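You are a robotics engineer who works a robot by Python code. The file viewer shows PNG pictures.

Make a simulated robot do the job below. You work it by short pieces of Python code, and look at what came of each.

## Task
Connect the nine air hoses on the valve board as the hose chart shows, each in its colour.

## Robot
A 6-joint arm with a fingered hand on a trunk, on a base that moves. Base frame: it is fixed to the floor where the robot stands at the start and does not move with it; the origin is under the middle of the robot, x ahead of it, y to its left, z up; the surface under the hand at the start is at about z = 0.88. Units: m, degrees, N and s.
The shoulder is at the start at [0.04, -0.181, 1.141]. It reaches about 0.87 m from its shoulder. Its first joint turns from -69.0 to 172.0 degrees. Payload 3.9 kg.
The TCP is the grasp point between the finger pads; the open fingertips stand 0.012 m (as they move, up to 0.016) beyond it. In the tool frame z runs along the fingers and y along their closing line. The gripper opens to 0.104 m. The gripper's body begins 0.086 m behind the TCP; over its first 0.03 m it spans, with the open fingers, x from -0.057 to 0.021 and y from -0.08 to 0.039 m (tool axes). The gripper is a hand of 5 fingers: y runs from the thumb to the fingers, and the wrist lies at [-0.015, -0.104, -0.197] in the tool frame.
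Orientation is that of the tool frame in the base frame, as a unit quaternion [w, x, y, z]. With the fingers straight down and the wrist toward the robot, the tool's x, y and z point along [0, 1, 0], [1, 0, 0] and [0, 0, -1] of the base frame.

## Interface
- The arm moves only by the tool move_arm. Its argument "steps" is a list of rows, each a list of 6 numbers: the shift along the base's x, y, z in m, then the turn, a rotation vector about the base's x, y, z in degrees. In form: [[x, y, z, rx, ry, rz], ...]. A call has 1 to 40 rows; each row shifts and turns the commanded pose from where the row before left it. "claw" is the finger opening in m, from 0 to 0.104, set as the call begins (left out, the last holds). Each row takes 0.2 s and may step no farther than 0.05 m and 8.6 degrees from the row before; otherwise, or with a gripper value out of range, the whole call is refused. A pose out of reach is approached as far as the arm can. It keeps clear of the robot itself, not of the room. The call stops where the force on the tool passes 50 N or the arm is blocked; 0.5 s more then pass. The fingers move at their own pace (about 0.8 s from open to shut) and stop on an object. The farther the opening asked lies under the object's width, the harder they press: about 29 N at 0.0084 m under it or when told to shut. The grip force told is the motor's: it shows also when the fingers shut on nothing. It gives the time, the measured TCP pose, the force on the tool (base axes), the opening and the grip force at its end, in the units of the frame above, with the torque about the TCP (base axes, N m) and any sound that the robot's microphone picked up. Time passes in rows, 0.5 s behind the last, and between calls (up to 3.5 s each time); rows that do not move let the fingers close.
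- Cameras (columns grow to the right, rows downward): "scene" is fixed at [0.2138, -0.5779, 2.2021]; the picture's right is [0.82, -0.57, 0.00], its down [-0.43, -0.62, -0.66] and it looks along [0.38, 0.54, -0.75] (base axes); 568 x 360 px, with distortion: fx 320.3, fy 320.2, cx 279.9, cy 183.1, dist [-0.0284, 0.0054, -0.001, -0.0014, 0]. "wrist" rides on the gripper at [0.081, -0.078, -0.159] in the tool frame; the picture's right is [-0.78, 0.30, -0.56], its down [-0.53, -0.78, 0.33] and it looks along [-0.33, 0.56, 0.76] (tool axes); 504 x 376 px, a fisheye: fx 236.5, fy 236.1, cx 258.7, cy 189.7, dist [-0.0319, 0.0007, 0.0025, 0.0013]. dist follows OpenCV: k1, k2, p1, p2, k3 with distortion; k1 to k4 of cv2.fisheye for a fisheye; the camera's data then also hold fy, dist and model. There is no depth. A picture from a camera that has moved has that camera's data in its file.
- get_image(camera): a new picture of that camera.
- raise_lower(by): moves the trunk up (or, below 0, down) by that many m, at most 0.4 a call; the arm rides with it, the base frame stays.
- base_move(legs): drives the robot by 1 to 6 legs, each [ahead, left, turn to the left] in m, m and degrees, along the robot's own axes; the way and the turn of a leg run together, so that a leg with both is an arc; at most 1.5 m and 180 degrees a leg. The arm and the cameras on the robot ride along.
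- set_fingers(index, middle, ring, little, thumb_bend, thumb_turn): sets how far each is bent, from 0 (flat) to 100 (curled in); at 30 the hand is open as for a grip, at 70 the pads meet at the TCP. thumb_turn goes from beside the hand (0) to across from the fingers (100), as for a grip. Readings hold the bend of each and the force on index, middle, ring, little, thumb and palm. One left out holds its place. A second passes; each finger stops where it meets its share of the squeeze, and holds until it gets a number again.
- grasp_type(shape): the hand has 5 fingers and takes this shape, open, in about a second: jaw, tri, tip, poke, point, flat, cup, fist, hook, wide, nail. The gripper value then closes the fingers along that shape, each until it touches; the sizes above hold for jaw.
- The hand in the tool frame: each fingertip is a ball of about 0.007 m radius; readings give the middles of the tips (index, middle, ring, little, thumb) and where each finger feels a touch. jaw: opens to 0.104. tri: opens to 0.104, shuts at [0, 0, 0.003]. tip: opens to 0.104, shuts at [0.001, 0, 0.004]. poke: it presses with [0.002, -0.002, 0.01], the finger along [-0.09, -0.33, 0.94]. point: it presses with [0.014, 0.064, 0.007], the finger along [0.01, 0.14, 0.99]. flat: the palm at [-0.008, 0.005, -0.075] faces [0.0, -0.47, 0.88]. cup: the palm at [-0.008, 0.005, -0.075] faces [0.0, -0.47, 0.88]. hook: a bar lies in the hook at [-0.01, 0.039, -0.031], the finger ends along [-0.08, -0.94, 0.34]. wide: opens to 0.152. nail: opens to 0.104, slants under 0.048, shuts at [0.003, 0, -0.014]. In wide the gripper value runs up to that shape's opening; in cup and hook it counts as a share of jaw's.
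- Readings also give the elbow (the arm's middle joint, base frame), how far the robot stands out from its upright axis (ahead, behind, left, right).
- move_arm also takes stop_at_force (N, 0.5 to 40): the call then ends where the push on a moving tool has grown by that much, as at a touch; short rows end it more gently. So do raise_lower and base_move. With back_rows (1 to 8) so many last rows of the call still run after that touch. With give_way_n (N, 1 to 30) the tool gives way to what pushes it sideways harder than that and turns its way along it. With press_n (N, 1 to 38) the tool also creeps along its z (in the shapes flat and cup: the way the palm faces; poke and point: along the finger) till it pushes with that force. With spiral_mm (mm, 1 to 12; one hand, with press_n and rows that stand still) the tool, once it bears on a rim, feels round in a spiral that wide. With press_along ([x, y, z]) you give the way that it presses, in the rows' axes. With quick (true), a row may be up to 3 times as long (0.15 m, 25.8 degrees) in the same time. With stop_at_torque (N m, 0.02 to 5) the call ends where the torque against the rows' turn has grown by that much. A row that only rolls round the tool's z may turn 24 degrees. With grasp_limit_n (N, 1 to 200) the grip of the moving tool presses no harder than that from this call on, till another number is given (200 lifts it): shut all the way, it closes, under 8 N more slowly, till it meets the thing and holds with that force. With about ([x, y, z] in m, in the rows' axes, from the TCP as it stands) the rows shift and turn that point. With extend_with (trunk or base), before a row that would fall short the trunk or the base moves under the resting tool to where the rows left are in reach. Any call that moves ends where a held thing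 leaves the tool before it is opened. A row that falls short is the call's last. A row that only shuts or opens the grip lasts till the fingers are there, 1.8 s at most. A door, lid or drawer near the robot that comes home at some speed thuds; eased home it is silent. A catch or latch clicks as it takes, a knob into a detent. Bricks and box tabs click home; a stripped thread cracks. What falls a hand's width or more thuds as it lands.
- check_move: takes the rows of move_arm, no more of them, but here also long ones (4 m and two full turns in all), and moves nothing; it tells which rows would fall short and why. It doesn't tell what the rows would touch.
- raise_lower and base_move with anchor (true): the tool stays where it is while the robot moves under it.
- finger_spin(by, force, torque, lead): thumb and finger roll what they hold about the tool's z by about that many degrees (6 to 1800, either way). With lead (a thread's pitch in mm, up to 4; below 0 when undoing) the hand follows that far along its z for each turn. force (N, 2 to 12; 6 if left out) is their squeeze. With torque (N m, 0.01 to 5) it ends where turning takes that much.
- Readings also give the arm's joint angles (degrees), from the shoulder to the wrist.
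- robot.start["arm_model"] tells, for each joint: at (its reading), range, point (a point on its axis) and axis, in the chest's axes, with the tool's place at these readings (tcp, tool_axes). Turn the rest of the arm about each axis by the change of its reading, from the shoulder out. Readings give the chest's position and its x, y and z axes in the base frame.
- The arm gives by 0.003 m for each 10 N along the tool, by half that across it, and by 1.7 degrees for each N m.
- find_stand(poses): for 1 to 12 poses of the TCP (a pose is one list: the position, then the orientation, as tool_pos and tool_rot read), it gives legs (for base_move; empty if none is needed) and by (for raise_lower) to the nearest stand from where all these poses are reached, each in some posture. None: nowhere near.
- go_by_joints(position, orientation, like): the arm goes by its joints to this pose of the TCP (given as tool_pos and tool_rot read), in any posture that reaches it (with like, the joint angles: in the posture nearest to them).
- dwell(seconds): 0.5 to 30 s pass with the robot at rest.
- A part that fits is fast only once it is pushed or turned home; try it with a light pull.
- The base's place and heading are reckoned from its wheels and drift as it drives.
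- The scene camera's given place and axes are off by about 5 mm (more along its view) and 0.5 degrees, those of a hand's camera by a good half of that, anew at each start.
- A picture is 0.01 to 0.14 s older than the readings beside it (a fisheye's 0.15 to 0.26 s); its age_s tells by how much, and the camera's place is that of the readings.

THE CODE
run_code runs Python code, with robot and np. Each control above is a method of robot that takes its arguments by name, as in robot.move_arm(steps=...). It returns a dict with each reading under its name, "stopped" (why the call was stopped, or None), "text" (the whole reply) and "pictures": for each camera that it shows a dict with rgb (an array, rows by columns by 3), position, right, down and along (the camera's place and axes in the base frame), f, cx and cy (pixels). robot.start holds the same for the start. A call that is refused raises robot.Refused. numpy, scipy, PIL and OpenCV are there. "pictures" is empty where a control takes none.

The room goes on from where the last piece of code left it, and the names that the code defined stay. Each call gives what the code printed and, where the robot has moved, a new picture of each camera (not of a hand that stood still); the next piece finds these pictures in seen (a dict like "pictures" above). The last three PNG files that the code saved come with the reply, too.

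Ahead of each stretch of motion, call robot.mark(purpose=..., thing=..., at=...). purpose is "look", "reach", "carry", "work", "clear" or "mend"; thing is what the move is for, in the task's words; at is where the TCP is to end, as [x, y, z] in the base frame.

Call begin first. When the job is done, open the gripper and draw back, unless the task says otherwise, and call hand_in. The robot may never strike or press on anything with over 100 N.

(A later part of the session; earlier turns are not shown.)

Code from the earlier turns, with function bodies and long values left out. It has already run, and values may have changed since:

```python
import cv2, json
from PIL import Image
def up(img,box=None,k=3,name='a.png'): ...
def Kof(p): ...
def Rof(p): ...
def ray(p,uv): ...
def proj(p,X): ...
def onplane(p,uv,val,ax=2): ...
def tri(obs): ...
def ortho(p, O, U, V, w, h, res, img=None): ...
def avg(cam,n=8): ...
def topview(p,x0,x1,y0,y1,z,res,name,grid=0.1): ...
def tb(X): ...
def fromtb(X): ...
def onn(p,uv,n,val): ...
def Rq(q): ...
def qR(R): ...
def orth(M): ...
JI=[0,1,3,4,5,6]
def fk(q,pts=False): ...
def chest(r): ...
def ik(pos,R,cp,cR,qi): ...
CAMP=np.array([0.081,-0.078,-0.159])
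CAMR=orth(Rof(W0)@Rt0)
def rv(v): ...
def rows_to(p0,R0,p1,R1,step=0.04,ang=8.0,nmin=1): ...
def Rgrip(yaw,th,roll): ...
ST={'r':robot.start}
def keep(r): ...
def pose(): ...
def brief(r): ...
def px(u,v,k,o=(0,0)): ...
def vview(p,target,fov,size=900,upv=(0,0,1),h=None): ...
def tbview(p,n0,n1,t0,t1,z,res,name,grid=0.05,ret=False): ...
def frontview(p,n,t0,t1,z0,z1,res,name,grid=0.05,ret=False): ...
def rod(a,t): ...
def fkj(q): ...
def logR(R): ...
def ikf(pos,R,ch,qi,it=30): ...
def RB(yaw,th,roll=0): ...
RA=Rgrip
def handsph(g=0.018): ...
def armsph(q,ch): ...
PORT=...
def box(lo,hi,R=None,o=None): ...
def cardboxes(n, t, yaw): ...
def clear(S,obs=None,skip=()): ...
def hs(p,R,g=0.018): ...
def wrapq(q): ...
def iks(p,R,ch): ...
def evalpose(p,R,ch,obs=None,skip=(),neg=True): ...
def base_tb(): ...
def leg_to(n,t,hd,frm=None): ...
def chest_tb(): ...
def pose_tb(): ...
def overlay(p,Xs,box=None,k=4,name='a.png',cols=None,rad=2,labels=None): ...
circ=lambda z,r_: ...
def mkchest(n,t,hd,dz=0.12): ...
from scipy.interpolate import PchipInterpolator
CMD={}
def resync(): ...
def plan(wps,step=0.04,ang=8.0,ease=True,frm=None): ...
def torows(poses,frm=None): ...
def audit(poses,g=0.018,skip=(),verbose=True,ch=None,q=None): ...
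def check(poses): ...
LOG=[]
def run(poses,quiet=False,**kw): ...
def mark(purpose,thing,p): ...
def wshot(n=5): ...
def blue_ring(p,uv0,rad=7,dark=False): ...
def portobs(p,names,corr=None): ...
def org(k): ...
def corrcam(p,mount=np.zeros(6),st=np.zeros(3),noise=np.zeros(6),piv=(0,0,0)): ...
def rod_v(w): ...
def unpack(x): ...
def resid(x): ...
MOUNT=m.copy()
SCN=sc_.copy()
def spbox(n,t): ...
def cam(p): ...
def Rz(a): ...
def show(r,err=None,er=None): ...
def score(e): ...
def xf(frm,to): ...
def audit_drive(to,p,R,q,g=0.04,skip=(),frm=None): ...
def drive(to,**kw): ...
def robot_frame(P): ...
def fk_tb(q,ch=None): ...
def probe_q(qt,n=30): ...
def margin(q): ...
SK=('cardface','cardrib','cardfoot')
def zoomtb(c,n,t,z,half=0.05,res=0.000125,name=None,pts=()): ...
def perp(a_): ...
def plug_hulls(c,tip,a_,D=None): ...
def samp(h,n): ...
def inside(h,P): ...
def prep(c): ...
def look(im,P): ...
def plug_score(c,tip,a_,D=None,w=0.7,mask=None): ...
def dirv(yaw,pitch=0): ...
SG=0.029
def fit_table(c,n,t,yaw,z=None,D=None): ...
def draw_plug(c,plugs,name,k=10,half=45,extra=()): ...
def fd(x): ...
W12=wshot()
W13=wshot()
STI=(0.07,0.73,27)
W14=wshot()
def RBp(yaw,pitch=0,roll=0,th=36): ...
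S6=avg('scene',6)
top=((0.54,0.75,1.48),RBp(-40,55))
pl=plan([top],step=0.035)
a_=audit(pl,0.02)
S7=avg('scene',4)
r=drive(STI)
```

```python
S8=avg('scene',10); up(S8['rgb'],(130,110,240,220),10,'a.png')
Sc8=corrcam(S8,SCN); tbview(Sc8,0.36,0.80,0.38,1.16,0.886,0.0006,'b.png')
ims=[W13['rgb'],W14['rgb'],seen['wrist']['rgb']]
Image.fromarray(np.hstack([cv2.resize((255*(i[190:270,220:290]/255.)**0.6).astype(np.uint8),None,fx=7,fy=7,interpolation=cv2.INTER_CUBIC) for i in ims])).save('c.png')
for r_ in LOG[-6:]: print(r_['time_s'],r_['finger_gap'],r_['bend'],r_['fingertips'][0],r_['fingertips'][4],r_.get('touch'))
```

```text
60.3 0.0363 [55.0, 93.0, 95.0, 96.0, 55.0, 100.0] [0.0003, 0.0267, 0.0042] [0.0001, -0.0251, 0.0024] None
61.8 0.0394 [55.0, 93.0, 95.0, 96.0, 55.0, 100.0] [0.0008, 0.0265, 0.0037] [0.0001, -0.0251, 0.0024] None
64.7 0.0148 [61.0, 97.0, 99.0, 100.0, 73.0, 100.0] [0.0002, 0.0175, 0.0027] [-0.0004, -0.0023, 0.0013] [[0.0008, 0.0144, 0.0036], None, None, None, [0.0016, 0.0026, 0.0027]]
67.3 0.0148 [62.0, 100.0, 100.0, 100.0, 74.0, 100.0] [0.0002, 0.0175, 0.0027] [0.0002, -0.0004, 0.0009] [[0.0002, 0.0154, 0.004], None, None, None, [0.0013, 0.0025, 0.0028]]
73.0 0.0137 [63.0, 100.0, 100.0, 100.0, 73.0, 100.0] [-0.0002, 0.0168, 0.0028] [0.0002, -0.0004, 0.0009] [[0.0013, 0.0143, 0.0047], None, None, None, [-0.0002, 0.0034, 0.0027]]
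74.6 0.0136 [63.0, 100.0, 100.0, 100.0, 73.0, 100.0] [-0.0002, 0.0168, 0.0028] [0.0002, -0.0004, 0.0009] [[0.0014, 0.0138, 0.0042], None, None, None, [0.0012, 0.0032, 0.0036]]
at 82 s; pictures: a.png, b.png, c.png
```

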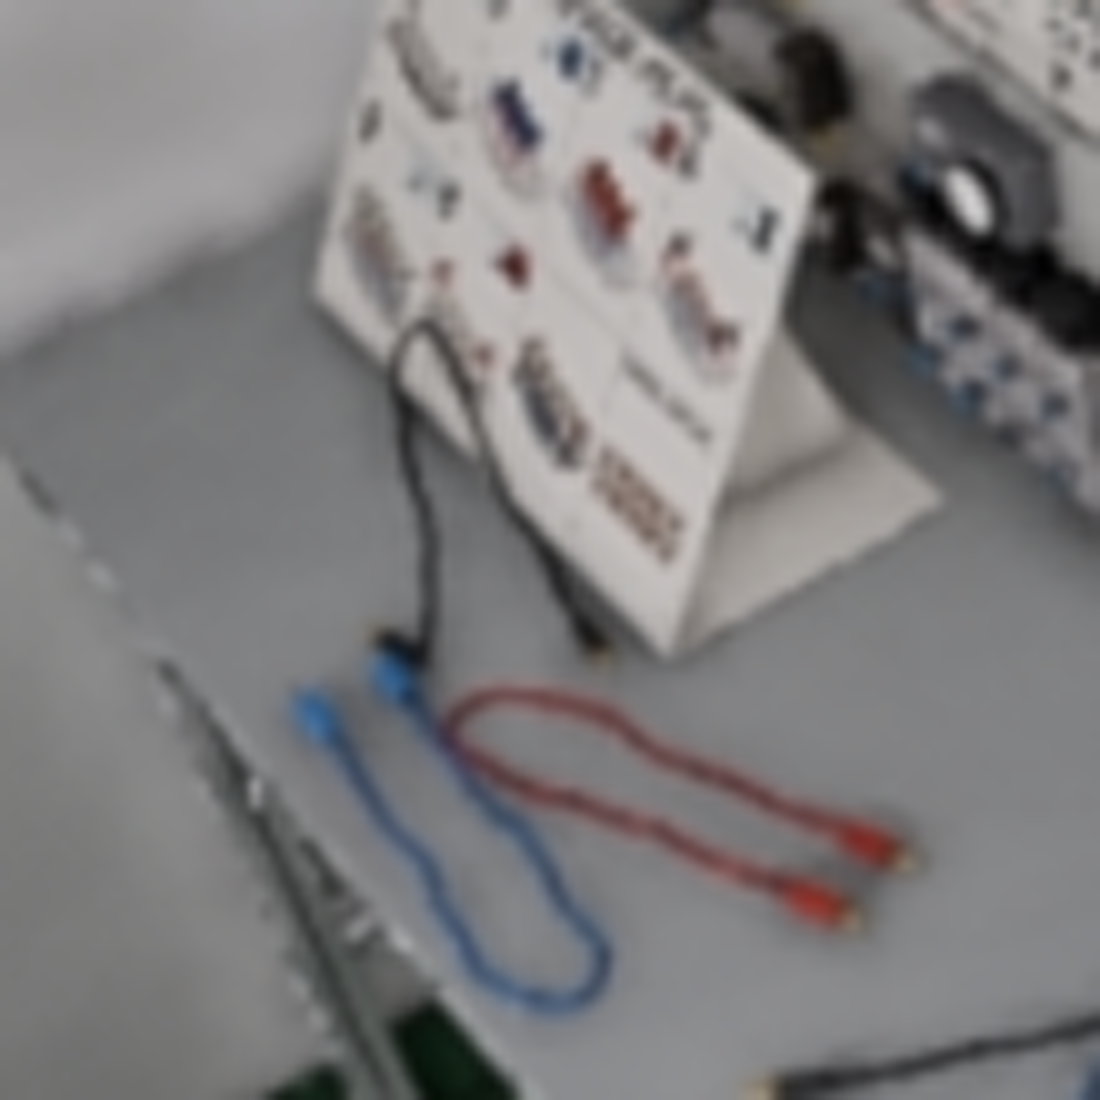

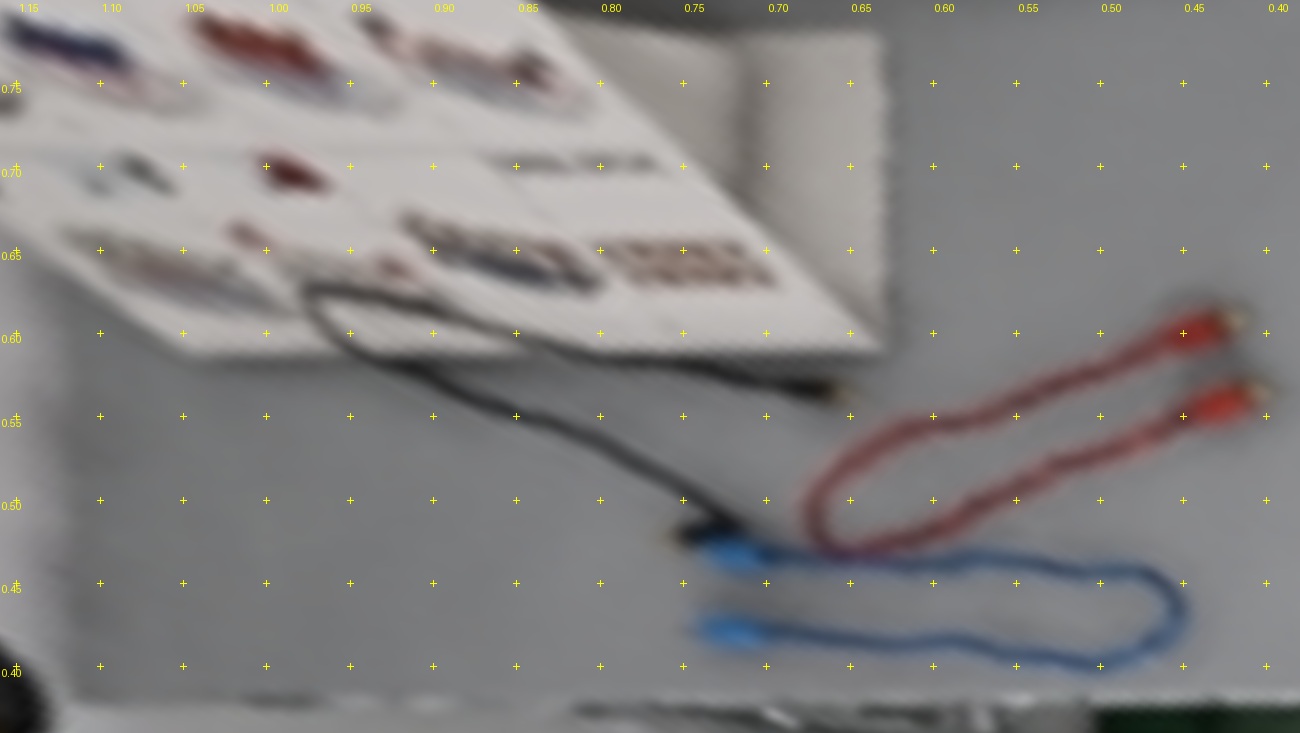

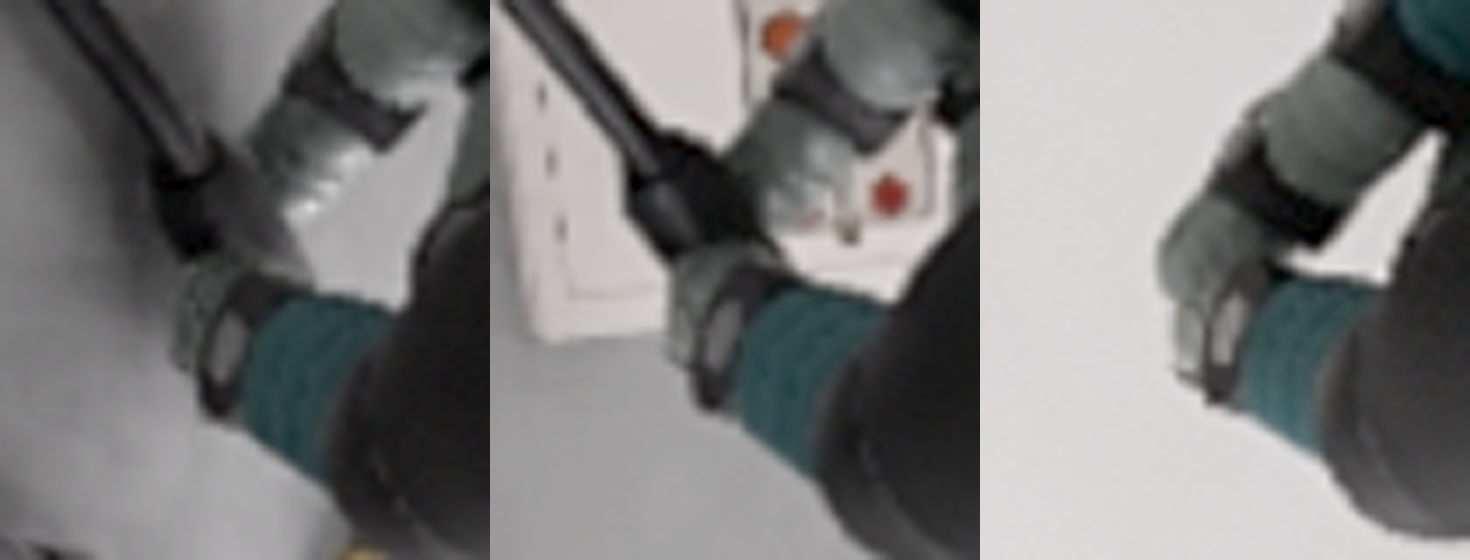

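```python
mark('mend','dropped black hose',(0.5,0.72,0.96))
r=keep(robot.grasp_type(shape='nail')); print(r['text']); resync()
picks={'BLf-A':((0.425,0.72),RA(88,27,0)),'KL2-A':((0.482,0.74),RA(92,27,0)),'KL1-B':((0.567,0.68),RB(-100,33))}
print(list(picks))
for st_ in (base_tb(),(-0.05,0.79,25),(0.0,0.79,25),(0.0,0.79,10),(0.04,0.79,30),(0.07,0.79,20),(-0.05,0.79,10)):
    ch=mkchest(*st_); E=[evalpose(np.r_[p,0.892],R,ch,neg=False) for p,R in picks.values()]
    print(np.round(st_,2),[(score(e),None if e is None else e[0][JI].round(0).astype(int).tolist()) for e in E])
```

```text
time_s: 82.8
tool_pos: [0.455, 0.8068, 1.4786]
tool_rot: [0.682, 0.204, 0.671, -0.207]
wrist_force: [-0.1, -0.4, 0.1]
torque: [0.02, 0.01, -0.01]
finger_gap: 0.0932
grip_force: 0.1
shape: nail
bend: [33.0, 93.0, 96.0, 98.0, 33.0, 98.0]
finger forces: [0.0, 0.0, 0.0, 0.0, 0.0, 0.2]
fingertips: [[0.0008, 0.0558, 0.0034], [-0.0103, -0.0043, -0.0479], [-0.0243, -0.0069, -0.0579], [-0.0366, -0.0083, -0.0639], [0.0001, -0.0519, 0.004]]
joint angles: [71.8, 9.6, 0.0, 111.3, -36.5, -92.7, -89.3]
elbow: [0.2222, 0.868, 1.1892]
trunk travel left (down, up): [-0.37, 0.087]
robot x, y, heading: [-0.1777, 0.7701, 48.6]
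stands out: [0.507, 0.313, 0.284, 0.471]
chest position: [-0.1879, 0.7529, 1.2675]
chest axes: [[0.6607, 0.7503, -0.0226], [-0.7505, 0.6609, 0.0025], [0.0168, 0.0154, 0.9997]]
['BLf-A', 'KL2-A', 'KL1-B']
[-0.09  0.78 42.3 ] [(-99, None), (-99, None), (21, [20, 23, 81, -26, -94, 31])]
[-0.05  0.79 25.  ] [(14, [-14, 24, 129, 16, -67, 52]), (23, [-1, 22, 118, 22, -69, 44]), (12, [28, 0, 75, -45, -85, 21])]
[ 0.    0.79 25.  ] [(7, [-22, 20, 136, 11, -67, 52]), (16, [-9, 20, 127, 18, -70, 45]), (7, [21, -4, 87, -48, -88, 18])]
[ 0.    0.79 10.  ] [(-6, [-5, -7, 129, 9, -81, 20]), (-1, [6, -6, 118, 12, -81, 18]), (-6, [27, -19, 74, -59, -77, 15])]
[ 0.04  0.79 30.  ] [(1, [-37, 25, 142, 3, -59, 64]), (8, [-24, 29, 135, 13, -63, 60]), (7, [12, -1, 99, -47, -93, 19])]
[ 0.07  0.79 20.  ] [(0, [-26, 0, 144, 7, -72, 32]), (5, [-14, 4, 135, 12, -76, 32]), (-7, [12, -16, 97, -58, -84, 12])]
[-0.05  0.79 10.  ] [(0, [3, -4, 120, 11, -80, 22]), (6, [14, -3, 108, 14, -78, 19]), (0, [36, -16, 59, -56, -75, 21])]
at 83 s; pictures: scene, wrist
```

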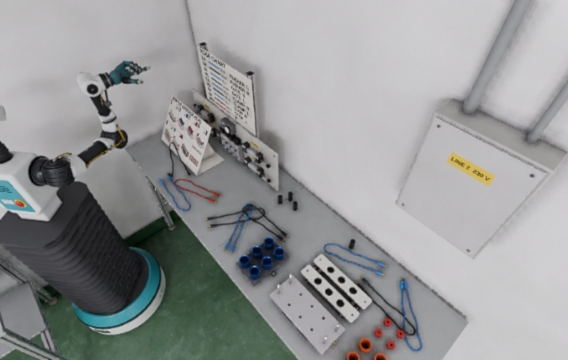

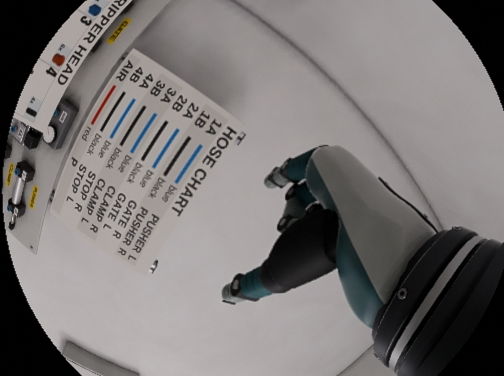

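```python
WRT=np.array([-0.015,-0.104,-0.197])
def iks(p,R,ch):
    cp_,cR_=ch; w=cR_.T@(np.array(p)+R@WRT-cp_)
    best=None
    for sd in ([40,20,0,80,0,-60,0],[0,50,0,110,0,-60,0],[90,20,0,80,0,-60,0]):
        q=np.array(sd,float)
        for k in range(25):
            _,_,P,A=fkj(q); e=w-P[4]
            if np.linalg.norm(e)<3e-4: break
            J=np.cross(A[:3],P[4]-P[:3]).T; dq=np.degrees(J.T@np.linalg.solve(J@J.T+2e-4*np.eye(3),e)); m_=np.abs(dq).max()
            if m_>25: dq*=25/m_
            q[[0,1,3]]+=dq; q[3]=max(q[3],3)
        if np.linalg.norm(e)<3e-3 and -70<q[0]<175 and q[1]<150: best=q;break
    if best is None: return []
    _,R0,P,A=fkj(best); h=cR_.T@R@(R0.T@A[5]); f=A[3]
    out=[]
    ang=np.degrees(np.arccos(np.clip(h@f,-1,1))); pa=A[5]-f*(A[5]@f); pb=h-f*(h@f)
    q=best.copy(); q[5]=-ang; q[4]+=np.degrees(np.arctan2(np.cross(pa,pb)@f,pa@pb))
    _,R1,_,A1=fkj(q); q[6]+=np.degrees(logR(cR_.T@R@R1.T)@A1[5])
    q,e=ikf(p,R,ch,q,15)
    if e>1e-3: return []
    q=wrapq(q);q2=q.copy();q2[4]+=180;q2[5]*=-1;q2[6]+=180
    return [q,wrapq(q2)]
for st_ in (base_tb(),(-0.05,0.79,25)):
    ch=mkchest(*st_); E=[evalpose(np.r_[p,0.892],R,ch,neg=True) for p,R in picks.values()]
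    print(np.round(st_,2),[(score(e),None if e is None else e[0][JI].round(0).astype(int).tolist()) for e in E])
for st_ in ((0.085,0.72,20),(0.085,0.80,20),(0.085,0.80,5),(0.085,0.70,5),(0.085,0.55,5)):
  ch=mkchest(*st_); print(st_)
  for k in ('CLAMP R','CLAMP L','3B','1B','STOP R','STOP L'):
    p=np.array(PORT[k])-[0.02,0,0]
    print('  ',k,[(lambda e:(score(e),None if e is None else e[0][JI].round(0).astype(int).tolist()))(evalpose(p,RA(0,27,ro),ch,skip=SK)) for ro in (0,30,60,90)])
```

```text
[-0.09  0.78 42.3 ] [(-99, None), (-99, None), (21, [20, 23, 81, -26, -94, 31])]
[-0.05  0.79 25.  ] [(14, [-14, 24, 129, 16, -67, 52]), (23, [-1, 22, 118, 22, -69, 44]), (12, [28, 0, 75, -45, -85, 21])]
(0.085, 0.72, 20)
   CLAMP R [(32, [36, 26, 63, -19, -82, 107]), (30, [36, 38, 67, 20, -85, 109]), (31, [40, 47, 52, 56, -80, 104]), (-99, None)]
   CLAMP L [(28, [40, 13, 63, -32, -87, 110]), (23, [37, 25, 73, 8, -91, 115]), (32, [33, 38, 71, 49, -83, 120]), (30, [37, 43, 50, 84, -76, 106])]
   3B [(19, [45, -1, 54, -44, -89, 117]), (21, [41, 9, 71, -8, -94, 119]), (27, [35, 23, 79, 33, -87, 128]), (44, [31, 33, 71, 72, -71, 124])]
   1B [(13, [52, -9, 40, -50, -88, 126]), (18, [46, -1, 64, -17, -92, 123]), (27, [39, 11, 77, 21, -88, 130]), (36, [32, 22, 75, 59, -71, 131])]
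   STOP R [(-99, None), (9, [57, -13, 40, -26, -83, 135]), (15, [46, -4, 63, 6, -81, 134]), (22, [38, 5, 69, 42, -68, 133])]
   STOP L [(-99, None), (-99, None), (8, [57, -14, 40, -2, -68, 141]), (14, [47, -6, 54, 32, -59, 134])]
(0.085, 0.8, 20)
   CLAMP R [(38, [35, 34, 58, -11, -76, 104]), (33, [40, 44, 54, 26, -78, 101]), (-99, None), (-99, None)]
   CLAMP L [(31, [37, 22, 64, -23, -84, 107]), (28, [36, 35, 69, 17, -87, 111]), (34, [37, 45, 59, 56, -80, 109]), (-99, None)]
   3B [(25, [41, 8, 62, -36, -88, 111]), (21, [38, 20, 74, 2, -93, 116]), (30, [33, 34, 76, 44, -84, 125]), (41, [32, 41, 62, 82, -73, 115])]
   1B [(18, [46, -1, 54, -45, -89, 117]), (21, [42, 8, 71, -9, -94, 119]), (27, [35, 22, 79, 32, -88, 129]), (44, [30, 32, 72, 71, -71, 125])]
   STOP R [(4, [60, -12, 25, -51, -86, 134]), (15, [49, -6, 57, -21, -89, 126]), (22, [41, 5, 73, 15, -86, 131]), (30, [34, 16, 74, 53, -70, 132])]
   STOP L [(-99, None), (7, [62, -15, 31, -27, -79, 139]), (13, [49, -7, 59, 3, -79, 135]), (19, [40, 2, 66, 39, -66, 133])]
(0.085, 0.8, 5)
   CLAMP R [(13, [56, 15, 34, -29, -63, 102]), (-99, None), (-99, None), (-99, None)]
   CLAMP L [(22, [52, 4, 43, -37, -72, 106]), (26, [55, 13, 47, 0, -79, 101]), (-99, None), (-99, None)]
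   3B [(14, [53, -8, 41, -47, -78, 114]), (22, [52, 0, 54, -11, -84, 109]), (30, [51, 11, 56, 27, -84, 111]), (-99, None)]
   1B [(6, [58, -16, 29, -53, -79, 124]), (13, [53, -9, 51, -19, -83, 115]), (23, [49, 2, 59, 18, -84, 117]), (31, [49, 11, 51, 56, -77, 113])]
   STOP R [(-99, None), (2, [62, -20, 30, -27, -76, 129]), (10, [53, -12, 51, 6, -78, 123]), (19, [49, -2, 52, 44, -71, 119])]
   STOP L [(-99, None), (-99, None), (1, [63, -21, 29, 0, -64, 132]), (9, [54, -13, 40, 36, -60, 121])]
(0.085, 0.7, 5)
   CLAMP R [(22, [52, 5, 43, -36, -72, 106]), (25, [55, 14, 46, 1, -78, 100]), (-99, None), (-99, None)]
   CLAMP L [(16, [53, -6, 40, -45, -76, 113]), (24, [52, 3, 53, -9, -83, 108]), (31, [53, 14, 51, 29, -83, 108]), (-99, None)]
   3B [(4, [60, -17, 25, -53, -78, 127]), (11, [53, -10, 49, -20, -83, 116]), (22, [50, 0, 59, 17, -84, 117]), (31, [49, 10, 51, 55, -76, 113])]
   1B [(-99, None), (4, [58, -18, 38, -26, -79, 125]), (12, [51, -9, 55, 9, -80, 122]), (21, [48, 1, 55, 46, -73, 119])]
   STOP R [(-99, None), (-99, None), (1, [61, -20, 32, 0, -66, 131]), (9, [53, -12, 42, 36, -61, 121])]
   STOP L [(-99, None), (-99, None), (-99, None), (-99, None)]
(0.085, 0.55, 5)
   CLAMP R [(12, [54, -9, 37, -48, -77, 117]), (20, [52, -1, 52, -12, -83, 110]), (31, [51, 10, 55, 25, -84, 112]), (-99, None)]
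   CLAMP L [(-10, [67, -18, 9, -54, -75, 135]), (9, [55, -12, 45, -22, -81, 119]), (19, [51, -2, 56, 15, -82, 118]), (29, [49, 7, 51, 53, -74, 114])]
   3B [(-99, None), (-3, [68, -22, 17, -28, -71, 136]), (6, [54, -15, 47, 4, -75, 126]), (15, [49, -6, 51, 40, -68, 120])]
   1B [(-99, None), (-99, None), (0, [64, -22, 26, -1, -63, 133]), (7, [55, -14, 39, 35, -59, 122])]
   STOP R [(-99, None), (-99, None), (-99, None), (-99, None)]
   STOP L [(-99, None), (-99, None), (-99, None), (-99, None)]
at 83 s; pictures: none, as the robot has not moved
```

```python
STB=(-0.07,0.79,23)
mark('reach','blue hose for CLAMP R and 3A',(0.425,0.72,0.892))
r=drive(STB)
pre=(np.array([0.435,0.715,0.945]),RA(88,25,0))
pl=plan([pre],step=0.045); a_=audit(pl,0.05); ck=check(pl); print(ck)
```

```text
t 85.1 stop: None | tcp [0.5172 0.5509 1.4775] err mm None None | F [-0.2  0.5 -0.4] gap 0.0984 grip 0.1 ff [0.1, 0.0, 0.0, 0.0, 0.1, 0.0]
base [-0.0687  0.791  23.4   ]
rows 16 ikerr 0.000 jump 13 margin (-6, 8, [43, 7, 126, -24, -121, -19]) arm (0.146, 'table', 2, 9) hand (0.054, 'table', 4, 15) end [-4, 29, 131, 21, -78, 53]
['would fall short: row 8, 9, 10, 11, 12, 13 (row 8: joint 5 at its end (1 is at the shoulder); short by 0.037 m and 8.0 degrees; another posture of the arm reaches the last pose; with extend_with the robot looks for a place from which the rows are in reach)']
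at 85 s; pictures: scene, wrist
```

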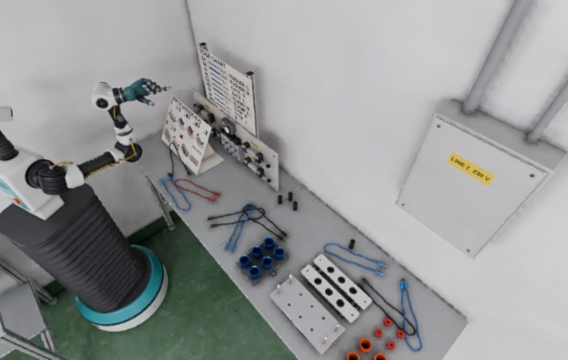

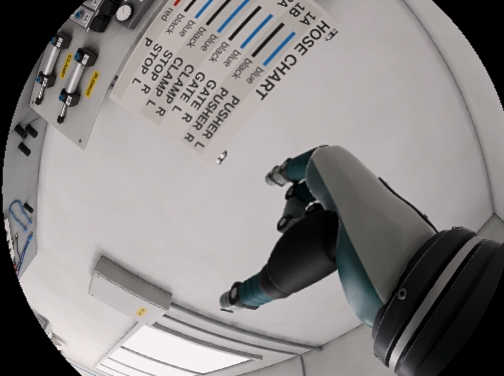

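```python
def qnow(): return np.array(ST['r']['joint angles'],float)
def planj(wps,step=0.04,ang=8.0,then=(),ch=None,frm=None,q=None):
    """joint-space sweep through poses, then optional straight waypoints"""
    ch=ch or chest_tb(); p0_,R0_=frm or (CMD['p'],CMD['R']); q=qnow() if q is None else q
    q,_=ikf(p0_,R0_,ch,q); Q=[q]
    for p,R in wps:
        c=iks(p,R,ch); assert c,'no ik'
        c=[x for x in c if margin(x)>-3] or c
        Q.append(min(c,key=lambda x:np.abs(x-Q[-1]).sum()))
    Q=np.array(Q); s_=np.r_[0,np.cumsum(np.abs(np.diff(Q,axis=0)).max(1)+1e-3)]
    f=PchipInterpolator(s_,Q) if len(Q)>2 else (lambda u:Q[0]+(Q[1]-Q[0])*(u/s_[1])[:,None])
    ps=[fk_tb(x,ch)[:2] for x in f(np.linspace(0,s_[-1],12*len(wps)+1))[1:]]; ps[-1]=(np.array(wps[-1][0],float),wps[-1][1])
    return plan(ps+list(then),step,ang,frm=(p0_,R0_))
pl=planj([pre],step=0.045); a_=audit(pl,0.05); ck=check(pl); print(ck, np.round([p for p,_ in pl][::3],2).tolist())
if ck[0].startswith('every') and a_['h']>0.03 and a_['a']>0.03:
    r=run(pl,claw=0.034); print(r['fingertips'],r['bend'])
```

```text
rows 18 ikerr 0.000 jump 9 margin (13, 17, [-4, 29, 131, 21, -78, 53]) arm (0.145, 'table', 2, 6) hand (0.054, 'table', 4, 17) end [-4, 29, 131, 21, -78, 53]
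['every row is in reach'] [[0.53, 0.56, 1.46], [0.57, 0.59, 1.34], [0.58, 0.63, 1.23], [0.56, 0.66, 1.13], [0.52, 0.69, 1.04], [0.46, 0.71, 0.97]]
t 90.0 stop: None | tcp [0.4356 0.7165 0.9429] err mm [ 0.6  1.5 -2.1] [ 0.1 -0.1  0.2] | F [ 0.1 -0.7  0.2] gap 0.0345 grip 0.1 ff [0.1, 0.0, 0.0, 0.1, 0.1, 0.0]
[[0.0011, 0.0241, -0.0136], [-0.0089, -0.0031, -0.0475], [-0.0248, -0.0078, -0.0553], [-0.0366, -0.0077, -0.0623], [0.0012, -0.0249, -0.0155]] [68.0, 93.0, 95.0, 96.0, 49.0, 100.0]
at 90 s; pictures: scene, wrist
```

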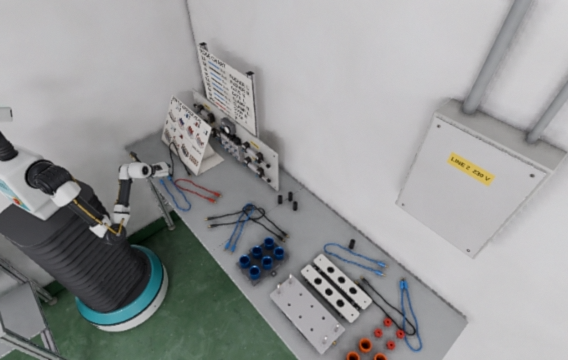

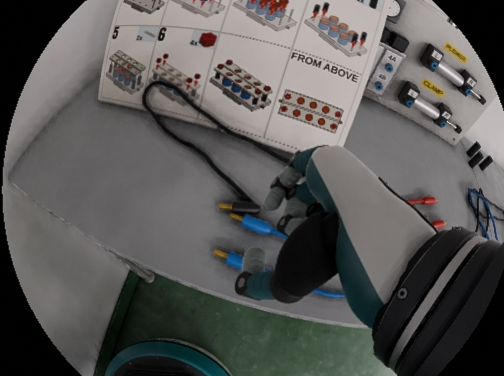

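```python
W15=wshot(); c15=cam(W15)
im=(255*(W15['rgb']/255.)**0.7).astype(np.uint8); c15b=dict(c15); c15b['rgb']=im
pm,Rm=pose_tb(); tp=pm+np.array(ST['r']['fingertips'])@Rm.T
overlay(c15b,[fromtb(tp)],(200,140,350,320),6,'a.png',rad=4)
tbview(c15,0.37,0.63,0.60,1.0,0.888,0.0003,'b.png',grid=0.02)
S9=avg('scene',8); up(S9['rgb'],(110,140,200,220),12,'c.png')
```

```text
at 90 s; pictures: a.png, b.png, c.png
```

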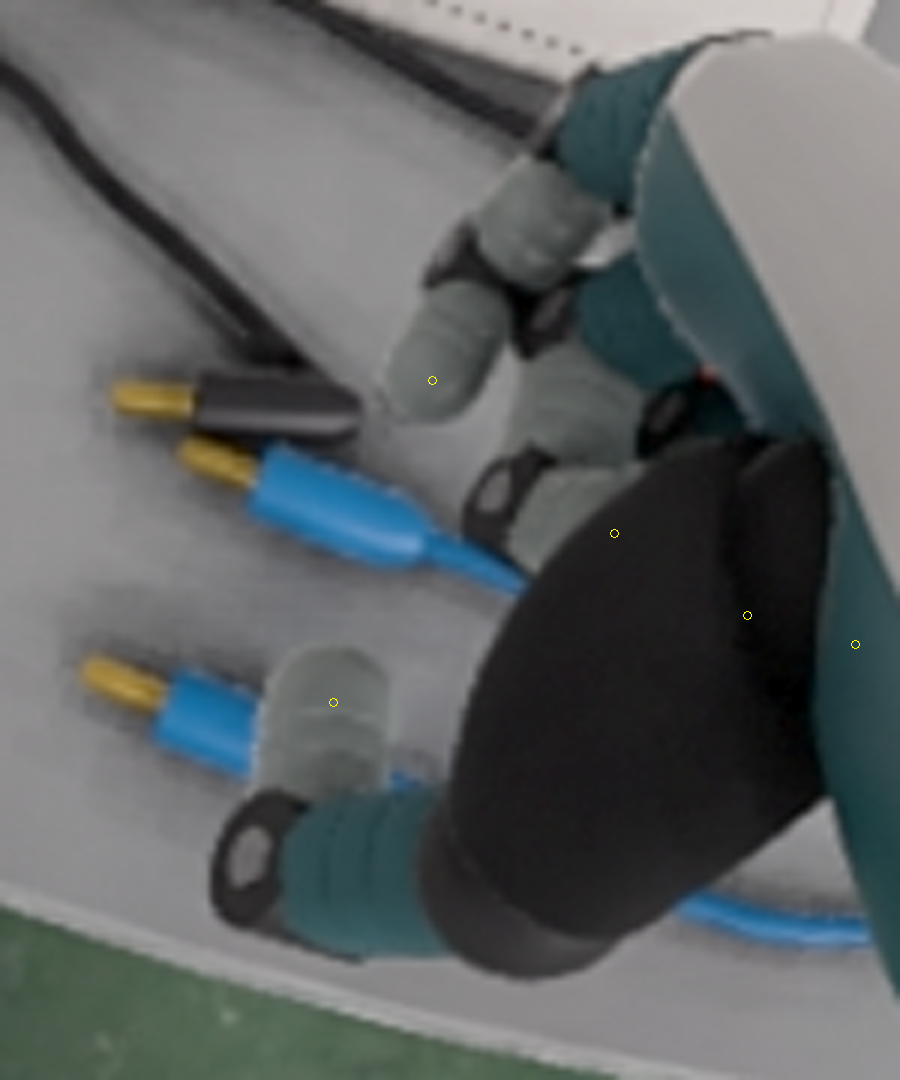

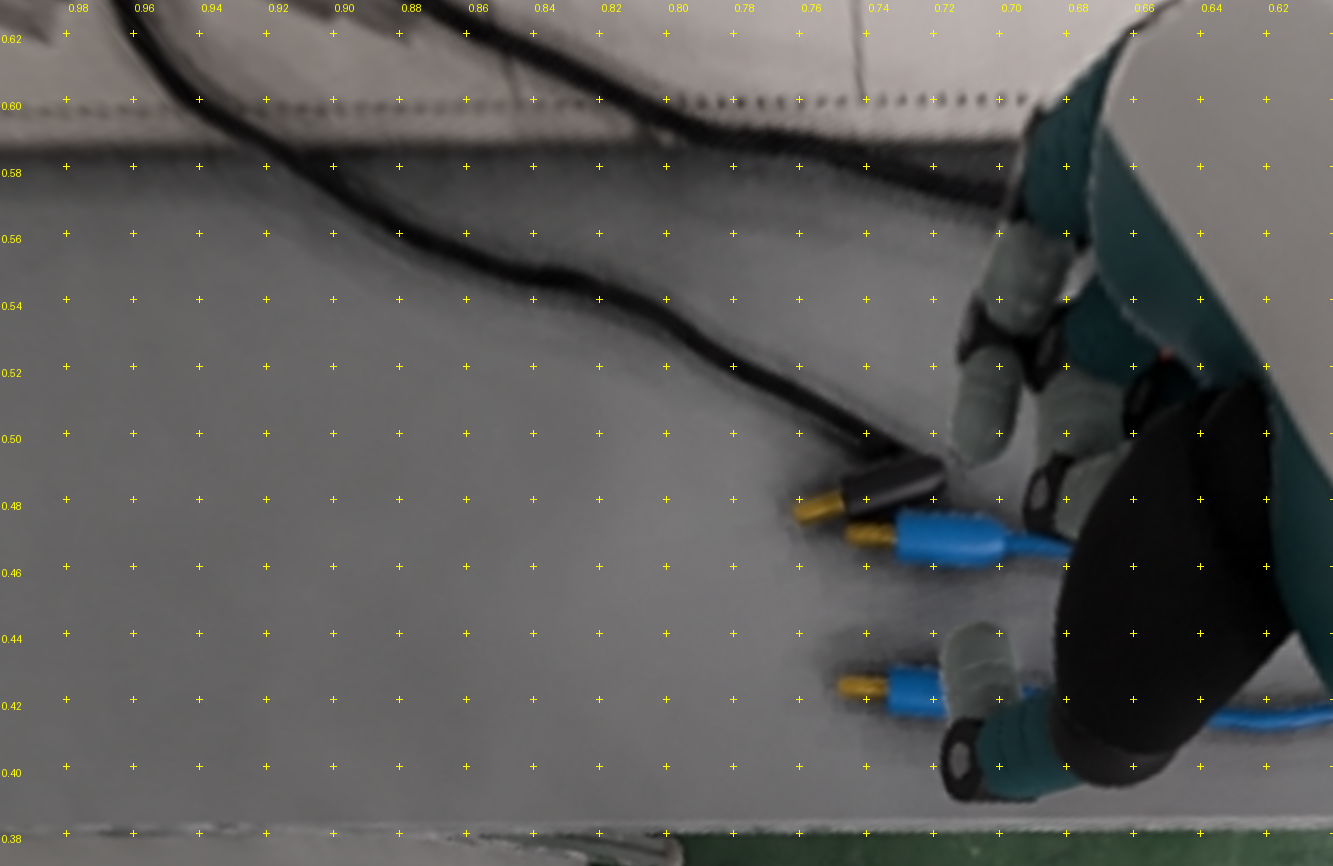

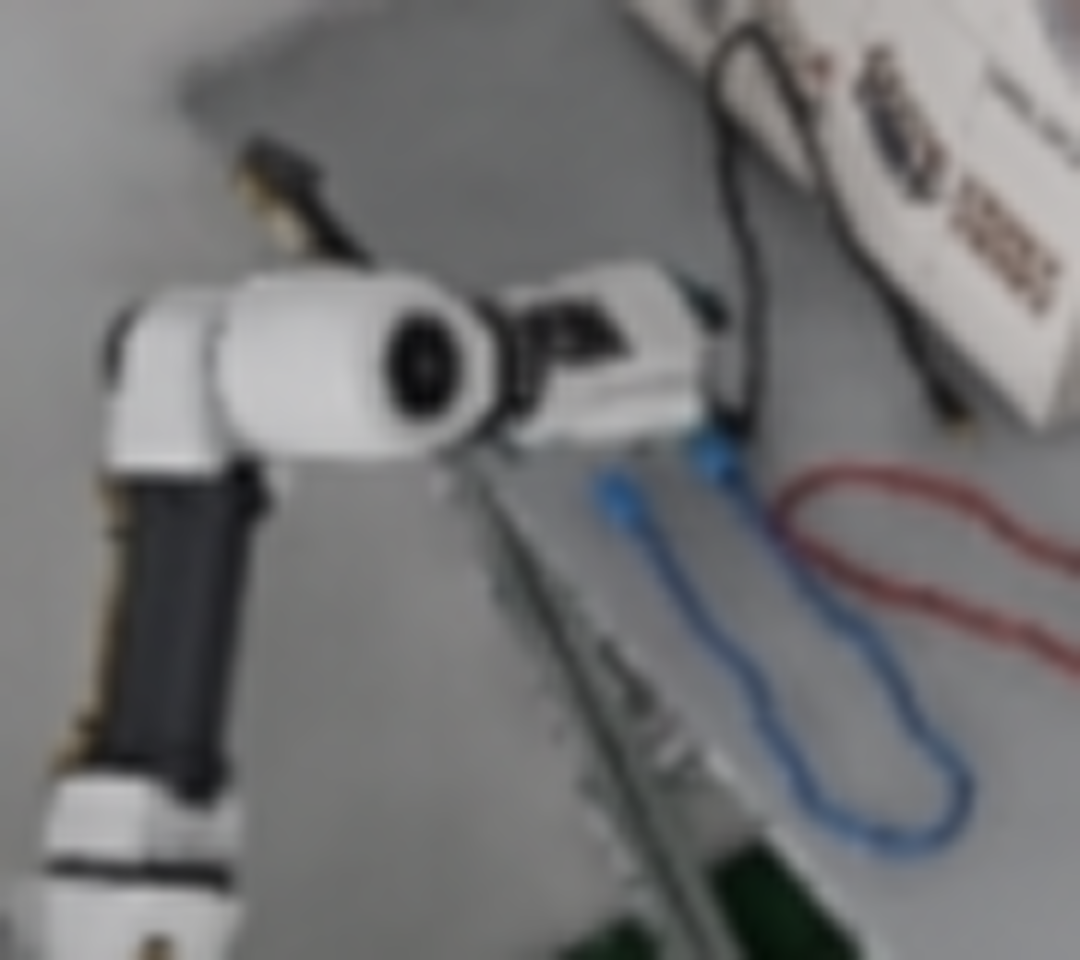

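```python
def toolcam(p):
    q=dict(p); q.pop('_f',None); q['position']=CAMP.copy(); q['right'],q['down'],q['along']=CAMR; return corrcam(q,MOUNT)
tc=toolcam(W15)
for nm,uv,xs in (('mid DIP screw',(492,493),(-0.002,-0.004)),('mid PIP screw',(545,318),(-0.002,-0.004)),('ring PIP screw',(668,410),(-0.019,-0.021)),('index DIP screw',(450,255),(0.008,0.006)),('thumb IP screw',(248,858),(0.009,0.007)),('thumb tip end',(335,650),(0.001,)),('index tip end',(420,420),(0.001,))):
    print(nm,[(onplane(tc,px(*uv,6,(200,140)),x,ax=0)[0]*1000).round(1) for x in xs])
print(proj(tc,np.array(ST['r']['fingertips'])[[0,4]]),[px(440,372,6,(200,140)),px(328,708,6,(200,140))])
tc=toolcam(W12)
for nm,uv,xs in (('tip-shape thumb IP screw',(335,785),(0.009,)),('mid DIP',(725,320),(-0.002,))):
    print(nm,[(onplane(tc,px(*uv,10,(205,186)),x,ax=0)[0]*1000).round(1) for x in xs])
```

```text
mid DIP screw [array([ -2. ,   2.7, -31.3]), array([ -4. ,   4.7, -28.2])]
mid PIP screw [array([ -2. ,  29.2, -32.1]), array([ -4. ,  31.8, -29. ])]
ring PIP screw [array([-19. ,  22.2, -40. ]), array([-21. ,  24.2, -37.6])]
index DIP screw [array([  8. ,  38.3, -20.3]), array([  6. ,  41.5, -16.5])]
thumb IP screw [array([  9. , -48.4, -23.2]), array([  7. , -47.5, -19.4])]
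thumb tip end [array([  1. , -16.9, -11.7])]
index tip end [array([  1. ,  17.3, -13.9])]
[[271.53555617 202.76734212]
 [254.76776826 256.84799427]] [(272.9166666666667, 201.58333333333334), (254.25, 257.5833333333333)]
tip-shape thumb IP screw [array([  9. , -33.7,  -9.8])]
mid DIP [array([ -2. ,   8.6, -23.5])]
at 90 s; pictures: none, as the robot has not moved
```

```python
NAILC=np.array([0.001,0,-0.0145])
def handsph(g=0.018):
    h=g/2
    return np.array([[0.001,h+0.007,-0.014,0.007],[0.001,h+0.022,-0.019,0.008],[0.005,max(0.04,h+0.03),-0.042,0.01],[0.008,0.027,-0.08,0.014],
     [0.001,-h-0.008,-0.0155,0.008],[0,-h-0.031,-0.023,0.009],[0,min(-0.043,-h-0.03),-0.06,0.016],[0,-0.04,-0.09,0.022],
     [-0.011,0.03,-0.032,0.009],[-0.028,0.023,-0.04,0.009],[-0.045,0.02,-0.05,0.009],[-0.0095,0.003,-0.031,0.008],[-0.026,0.0,-0.039,0.008],[-0.039,0,-0.046,0.008],
     [-0.042,0.018,-0.088,0.016],[-0.017,0.02,-0.085,0.02],[-0.035,-0.02,-0.105,0.023],[0,-0.02,-0.105,0.023],[-0.015,-0.06,-0.14,0.04],[-0.015,-0.104,-0.197,0.052],[0.083,-0.082,-0.168,0.025]])
g,y,s_=fit_table(c15,0.4235,0.7195,88); print(g,y,s_)
g_2,y_2,s_=fit_table(c15,0.467,0.717,88); print(g_2,y_2,s_)
draw_plug(c15,[(g+dirv(y)*SG,dirv(y)),(g_2+dirv(y_2)*SG,dirv(y_2))],'a.png')
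TH=25; Rg=RA(y,TH,0); gp=g-dirv(y)*0.003-Rg[:,1]*0.0015; pg=gp-Rg@NAILC; print(pg)
pl=plan([(pg+[0,0,0.03],Rg),(pg+[0,0,0.016],Rg)],step=0.025); a_=audit(pl,0.025); print(check(pl))
```

```text
[0.42207512 0.71960082 0.888     ] 86.05512088195992 4611.73928207239
[0.46827504 0.71694444 0.888     ] 88.17134422885783 4816.6988733075605
[0.42073152 0.7219204  0.87443592]
rows 4 ikerr 0.000 jump 3 margin (13, 0, [-5, 25, 131, 19, -78, 51]) arm (0.148, 'table', 6, 3) hand (0.016, 'table', 0, 3) end [-8, 18, 127, 13, -72, 47]
['every row is in reach']
at 90 s; pictures: scene, wrist, a.png
```

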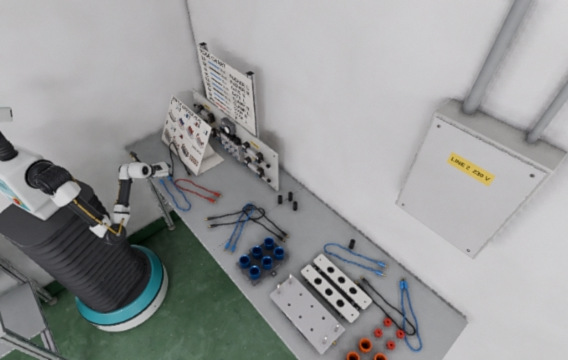

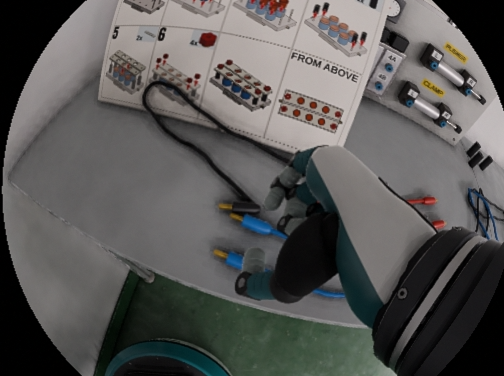

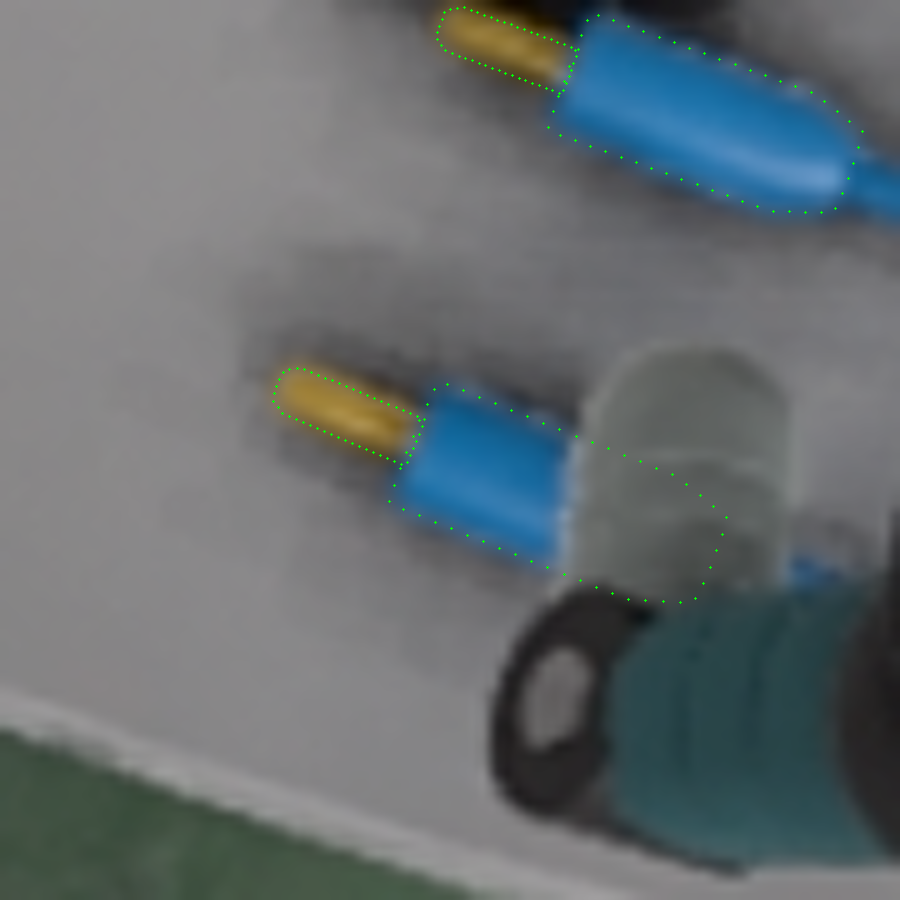

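```python
mark('reach','blue hose for CLAMP R and 3A',pg)
pl=plan([(pg+[0,0,0.03],Rg),(pg+[0,0,0.006],Rg)],step=0.025)
r=run(pl,claw=0.025)
r=run([],hold=3,press_n=3,press_along=[0,0,-1]); print(r['fingertips'], CMD['p']+CMD['R']@NAILC)
W16=wshot(); c16=cam(W16); draw_plug(c16,[(g+dirv(y)*SG,dirv(y))],'a.png',half=55,k=9)
```

```text
t 91.3 stop: None | tcp [0.4193 0.7212 0.8809] err mm [-1.5 -0.7  0.5] [-0.  -0.1 -0.2] | F [-0.6  0.3  0.1] gap 0.0244 grip 0.0 ff [0.0, 0.0, 0.0, 0.1, 0.0, 0.0]
t 92.3 stop: None | tcp [0.4195 0.7212 0.878 ] err mm [-0.8 -0.5 -2.6] [-0.  -0.1 -0.2] | F [-0.9 -0.4 -1.3] gap 0.0244 grip 0.0 ff [0.0, 0.0, 0.0, 0.0, 0.1, 0.0]
    {'mean force': [-0.18, 0.24, -0.11]}
[[0.0021, 0.0189, -0.014], [-0.0089, -0.0031, -0.0475], [-0.0248, -0.0078, -0.0553], [-0.037, -0.0083, -0.0617], [0.0023, -0.02, -0.0147]] [0.4190634  0.71601861 0.89156383]
at 92 s; pictures: scene, wrist, a.png
```

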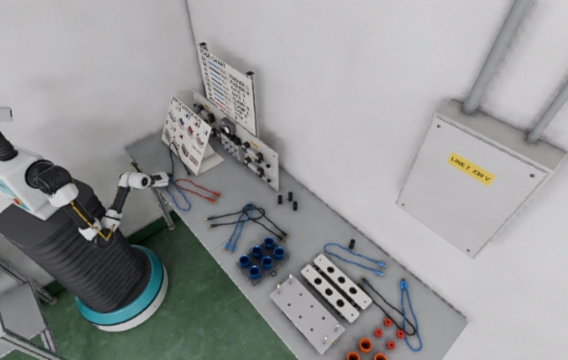

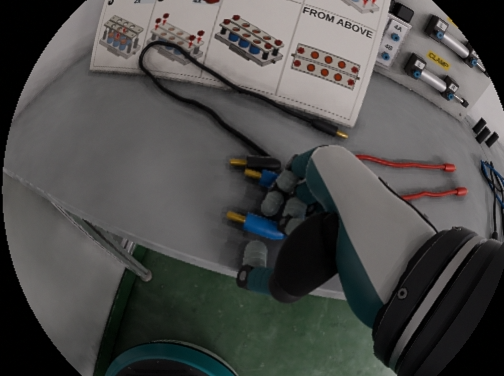

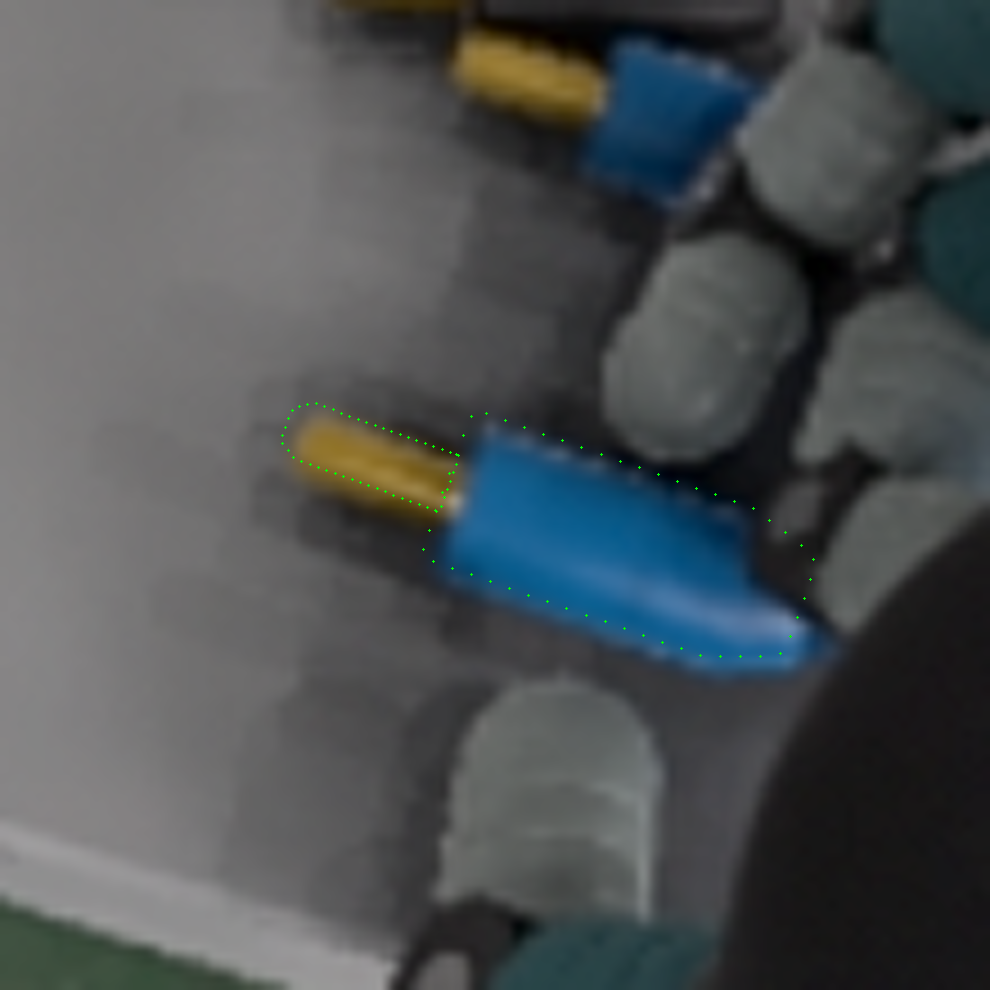

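```python
r=run([],hold=7,press_n=3,press_along=[0,0,-1]); print(r['fingertips'], CMD['p']+CMD['R']@NAILC)
W16=wshot(3); c16=cam(W16); draw_plug(c16,[(g+dirv(y)*SG,dirv(y))],'a.png',half=55,k=9)
```

```text
t 93.9 stop: None | tcp [0.4193 0.7208 0.8743] err mm [-0.1 -0.4 -3.7] [0. 0. 0.] | F [ 0.7 -0.3  2.5] gap 0.0244 grip 0.0 ff [0.1, 2.5, 0.0, 0.0, 0.2, 0.1]
    {'mean force': [-0.04, -0.28, 1.61], 'touch': [None, [-0.0103, 0.0036, -0.0242], None, None, None]}
[[0.0021, 0.0189, -0.014], [-0.0093, -0.0041, -0.0478], [-0.0248, -0.0078, -0.0553], [-0.037, -0.0083, -0.0617], [0.0023, -0.02, -0.0147]] [0.41892011 0.715632   0.88786383]
at 94 s; pictures: scene, wrist, a.png
```

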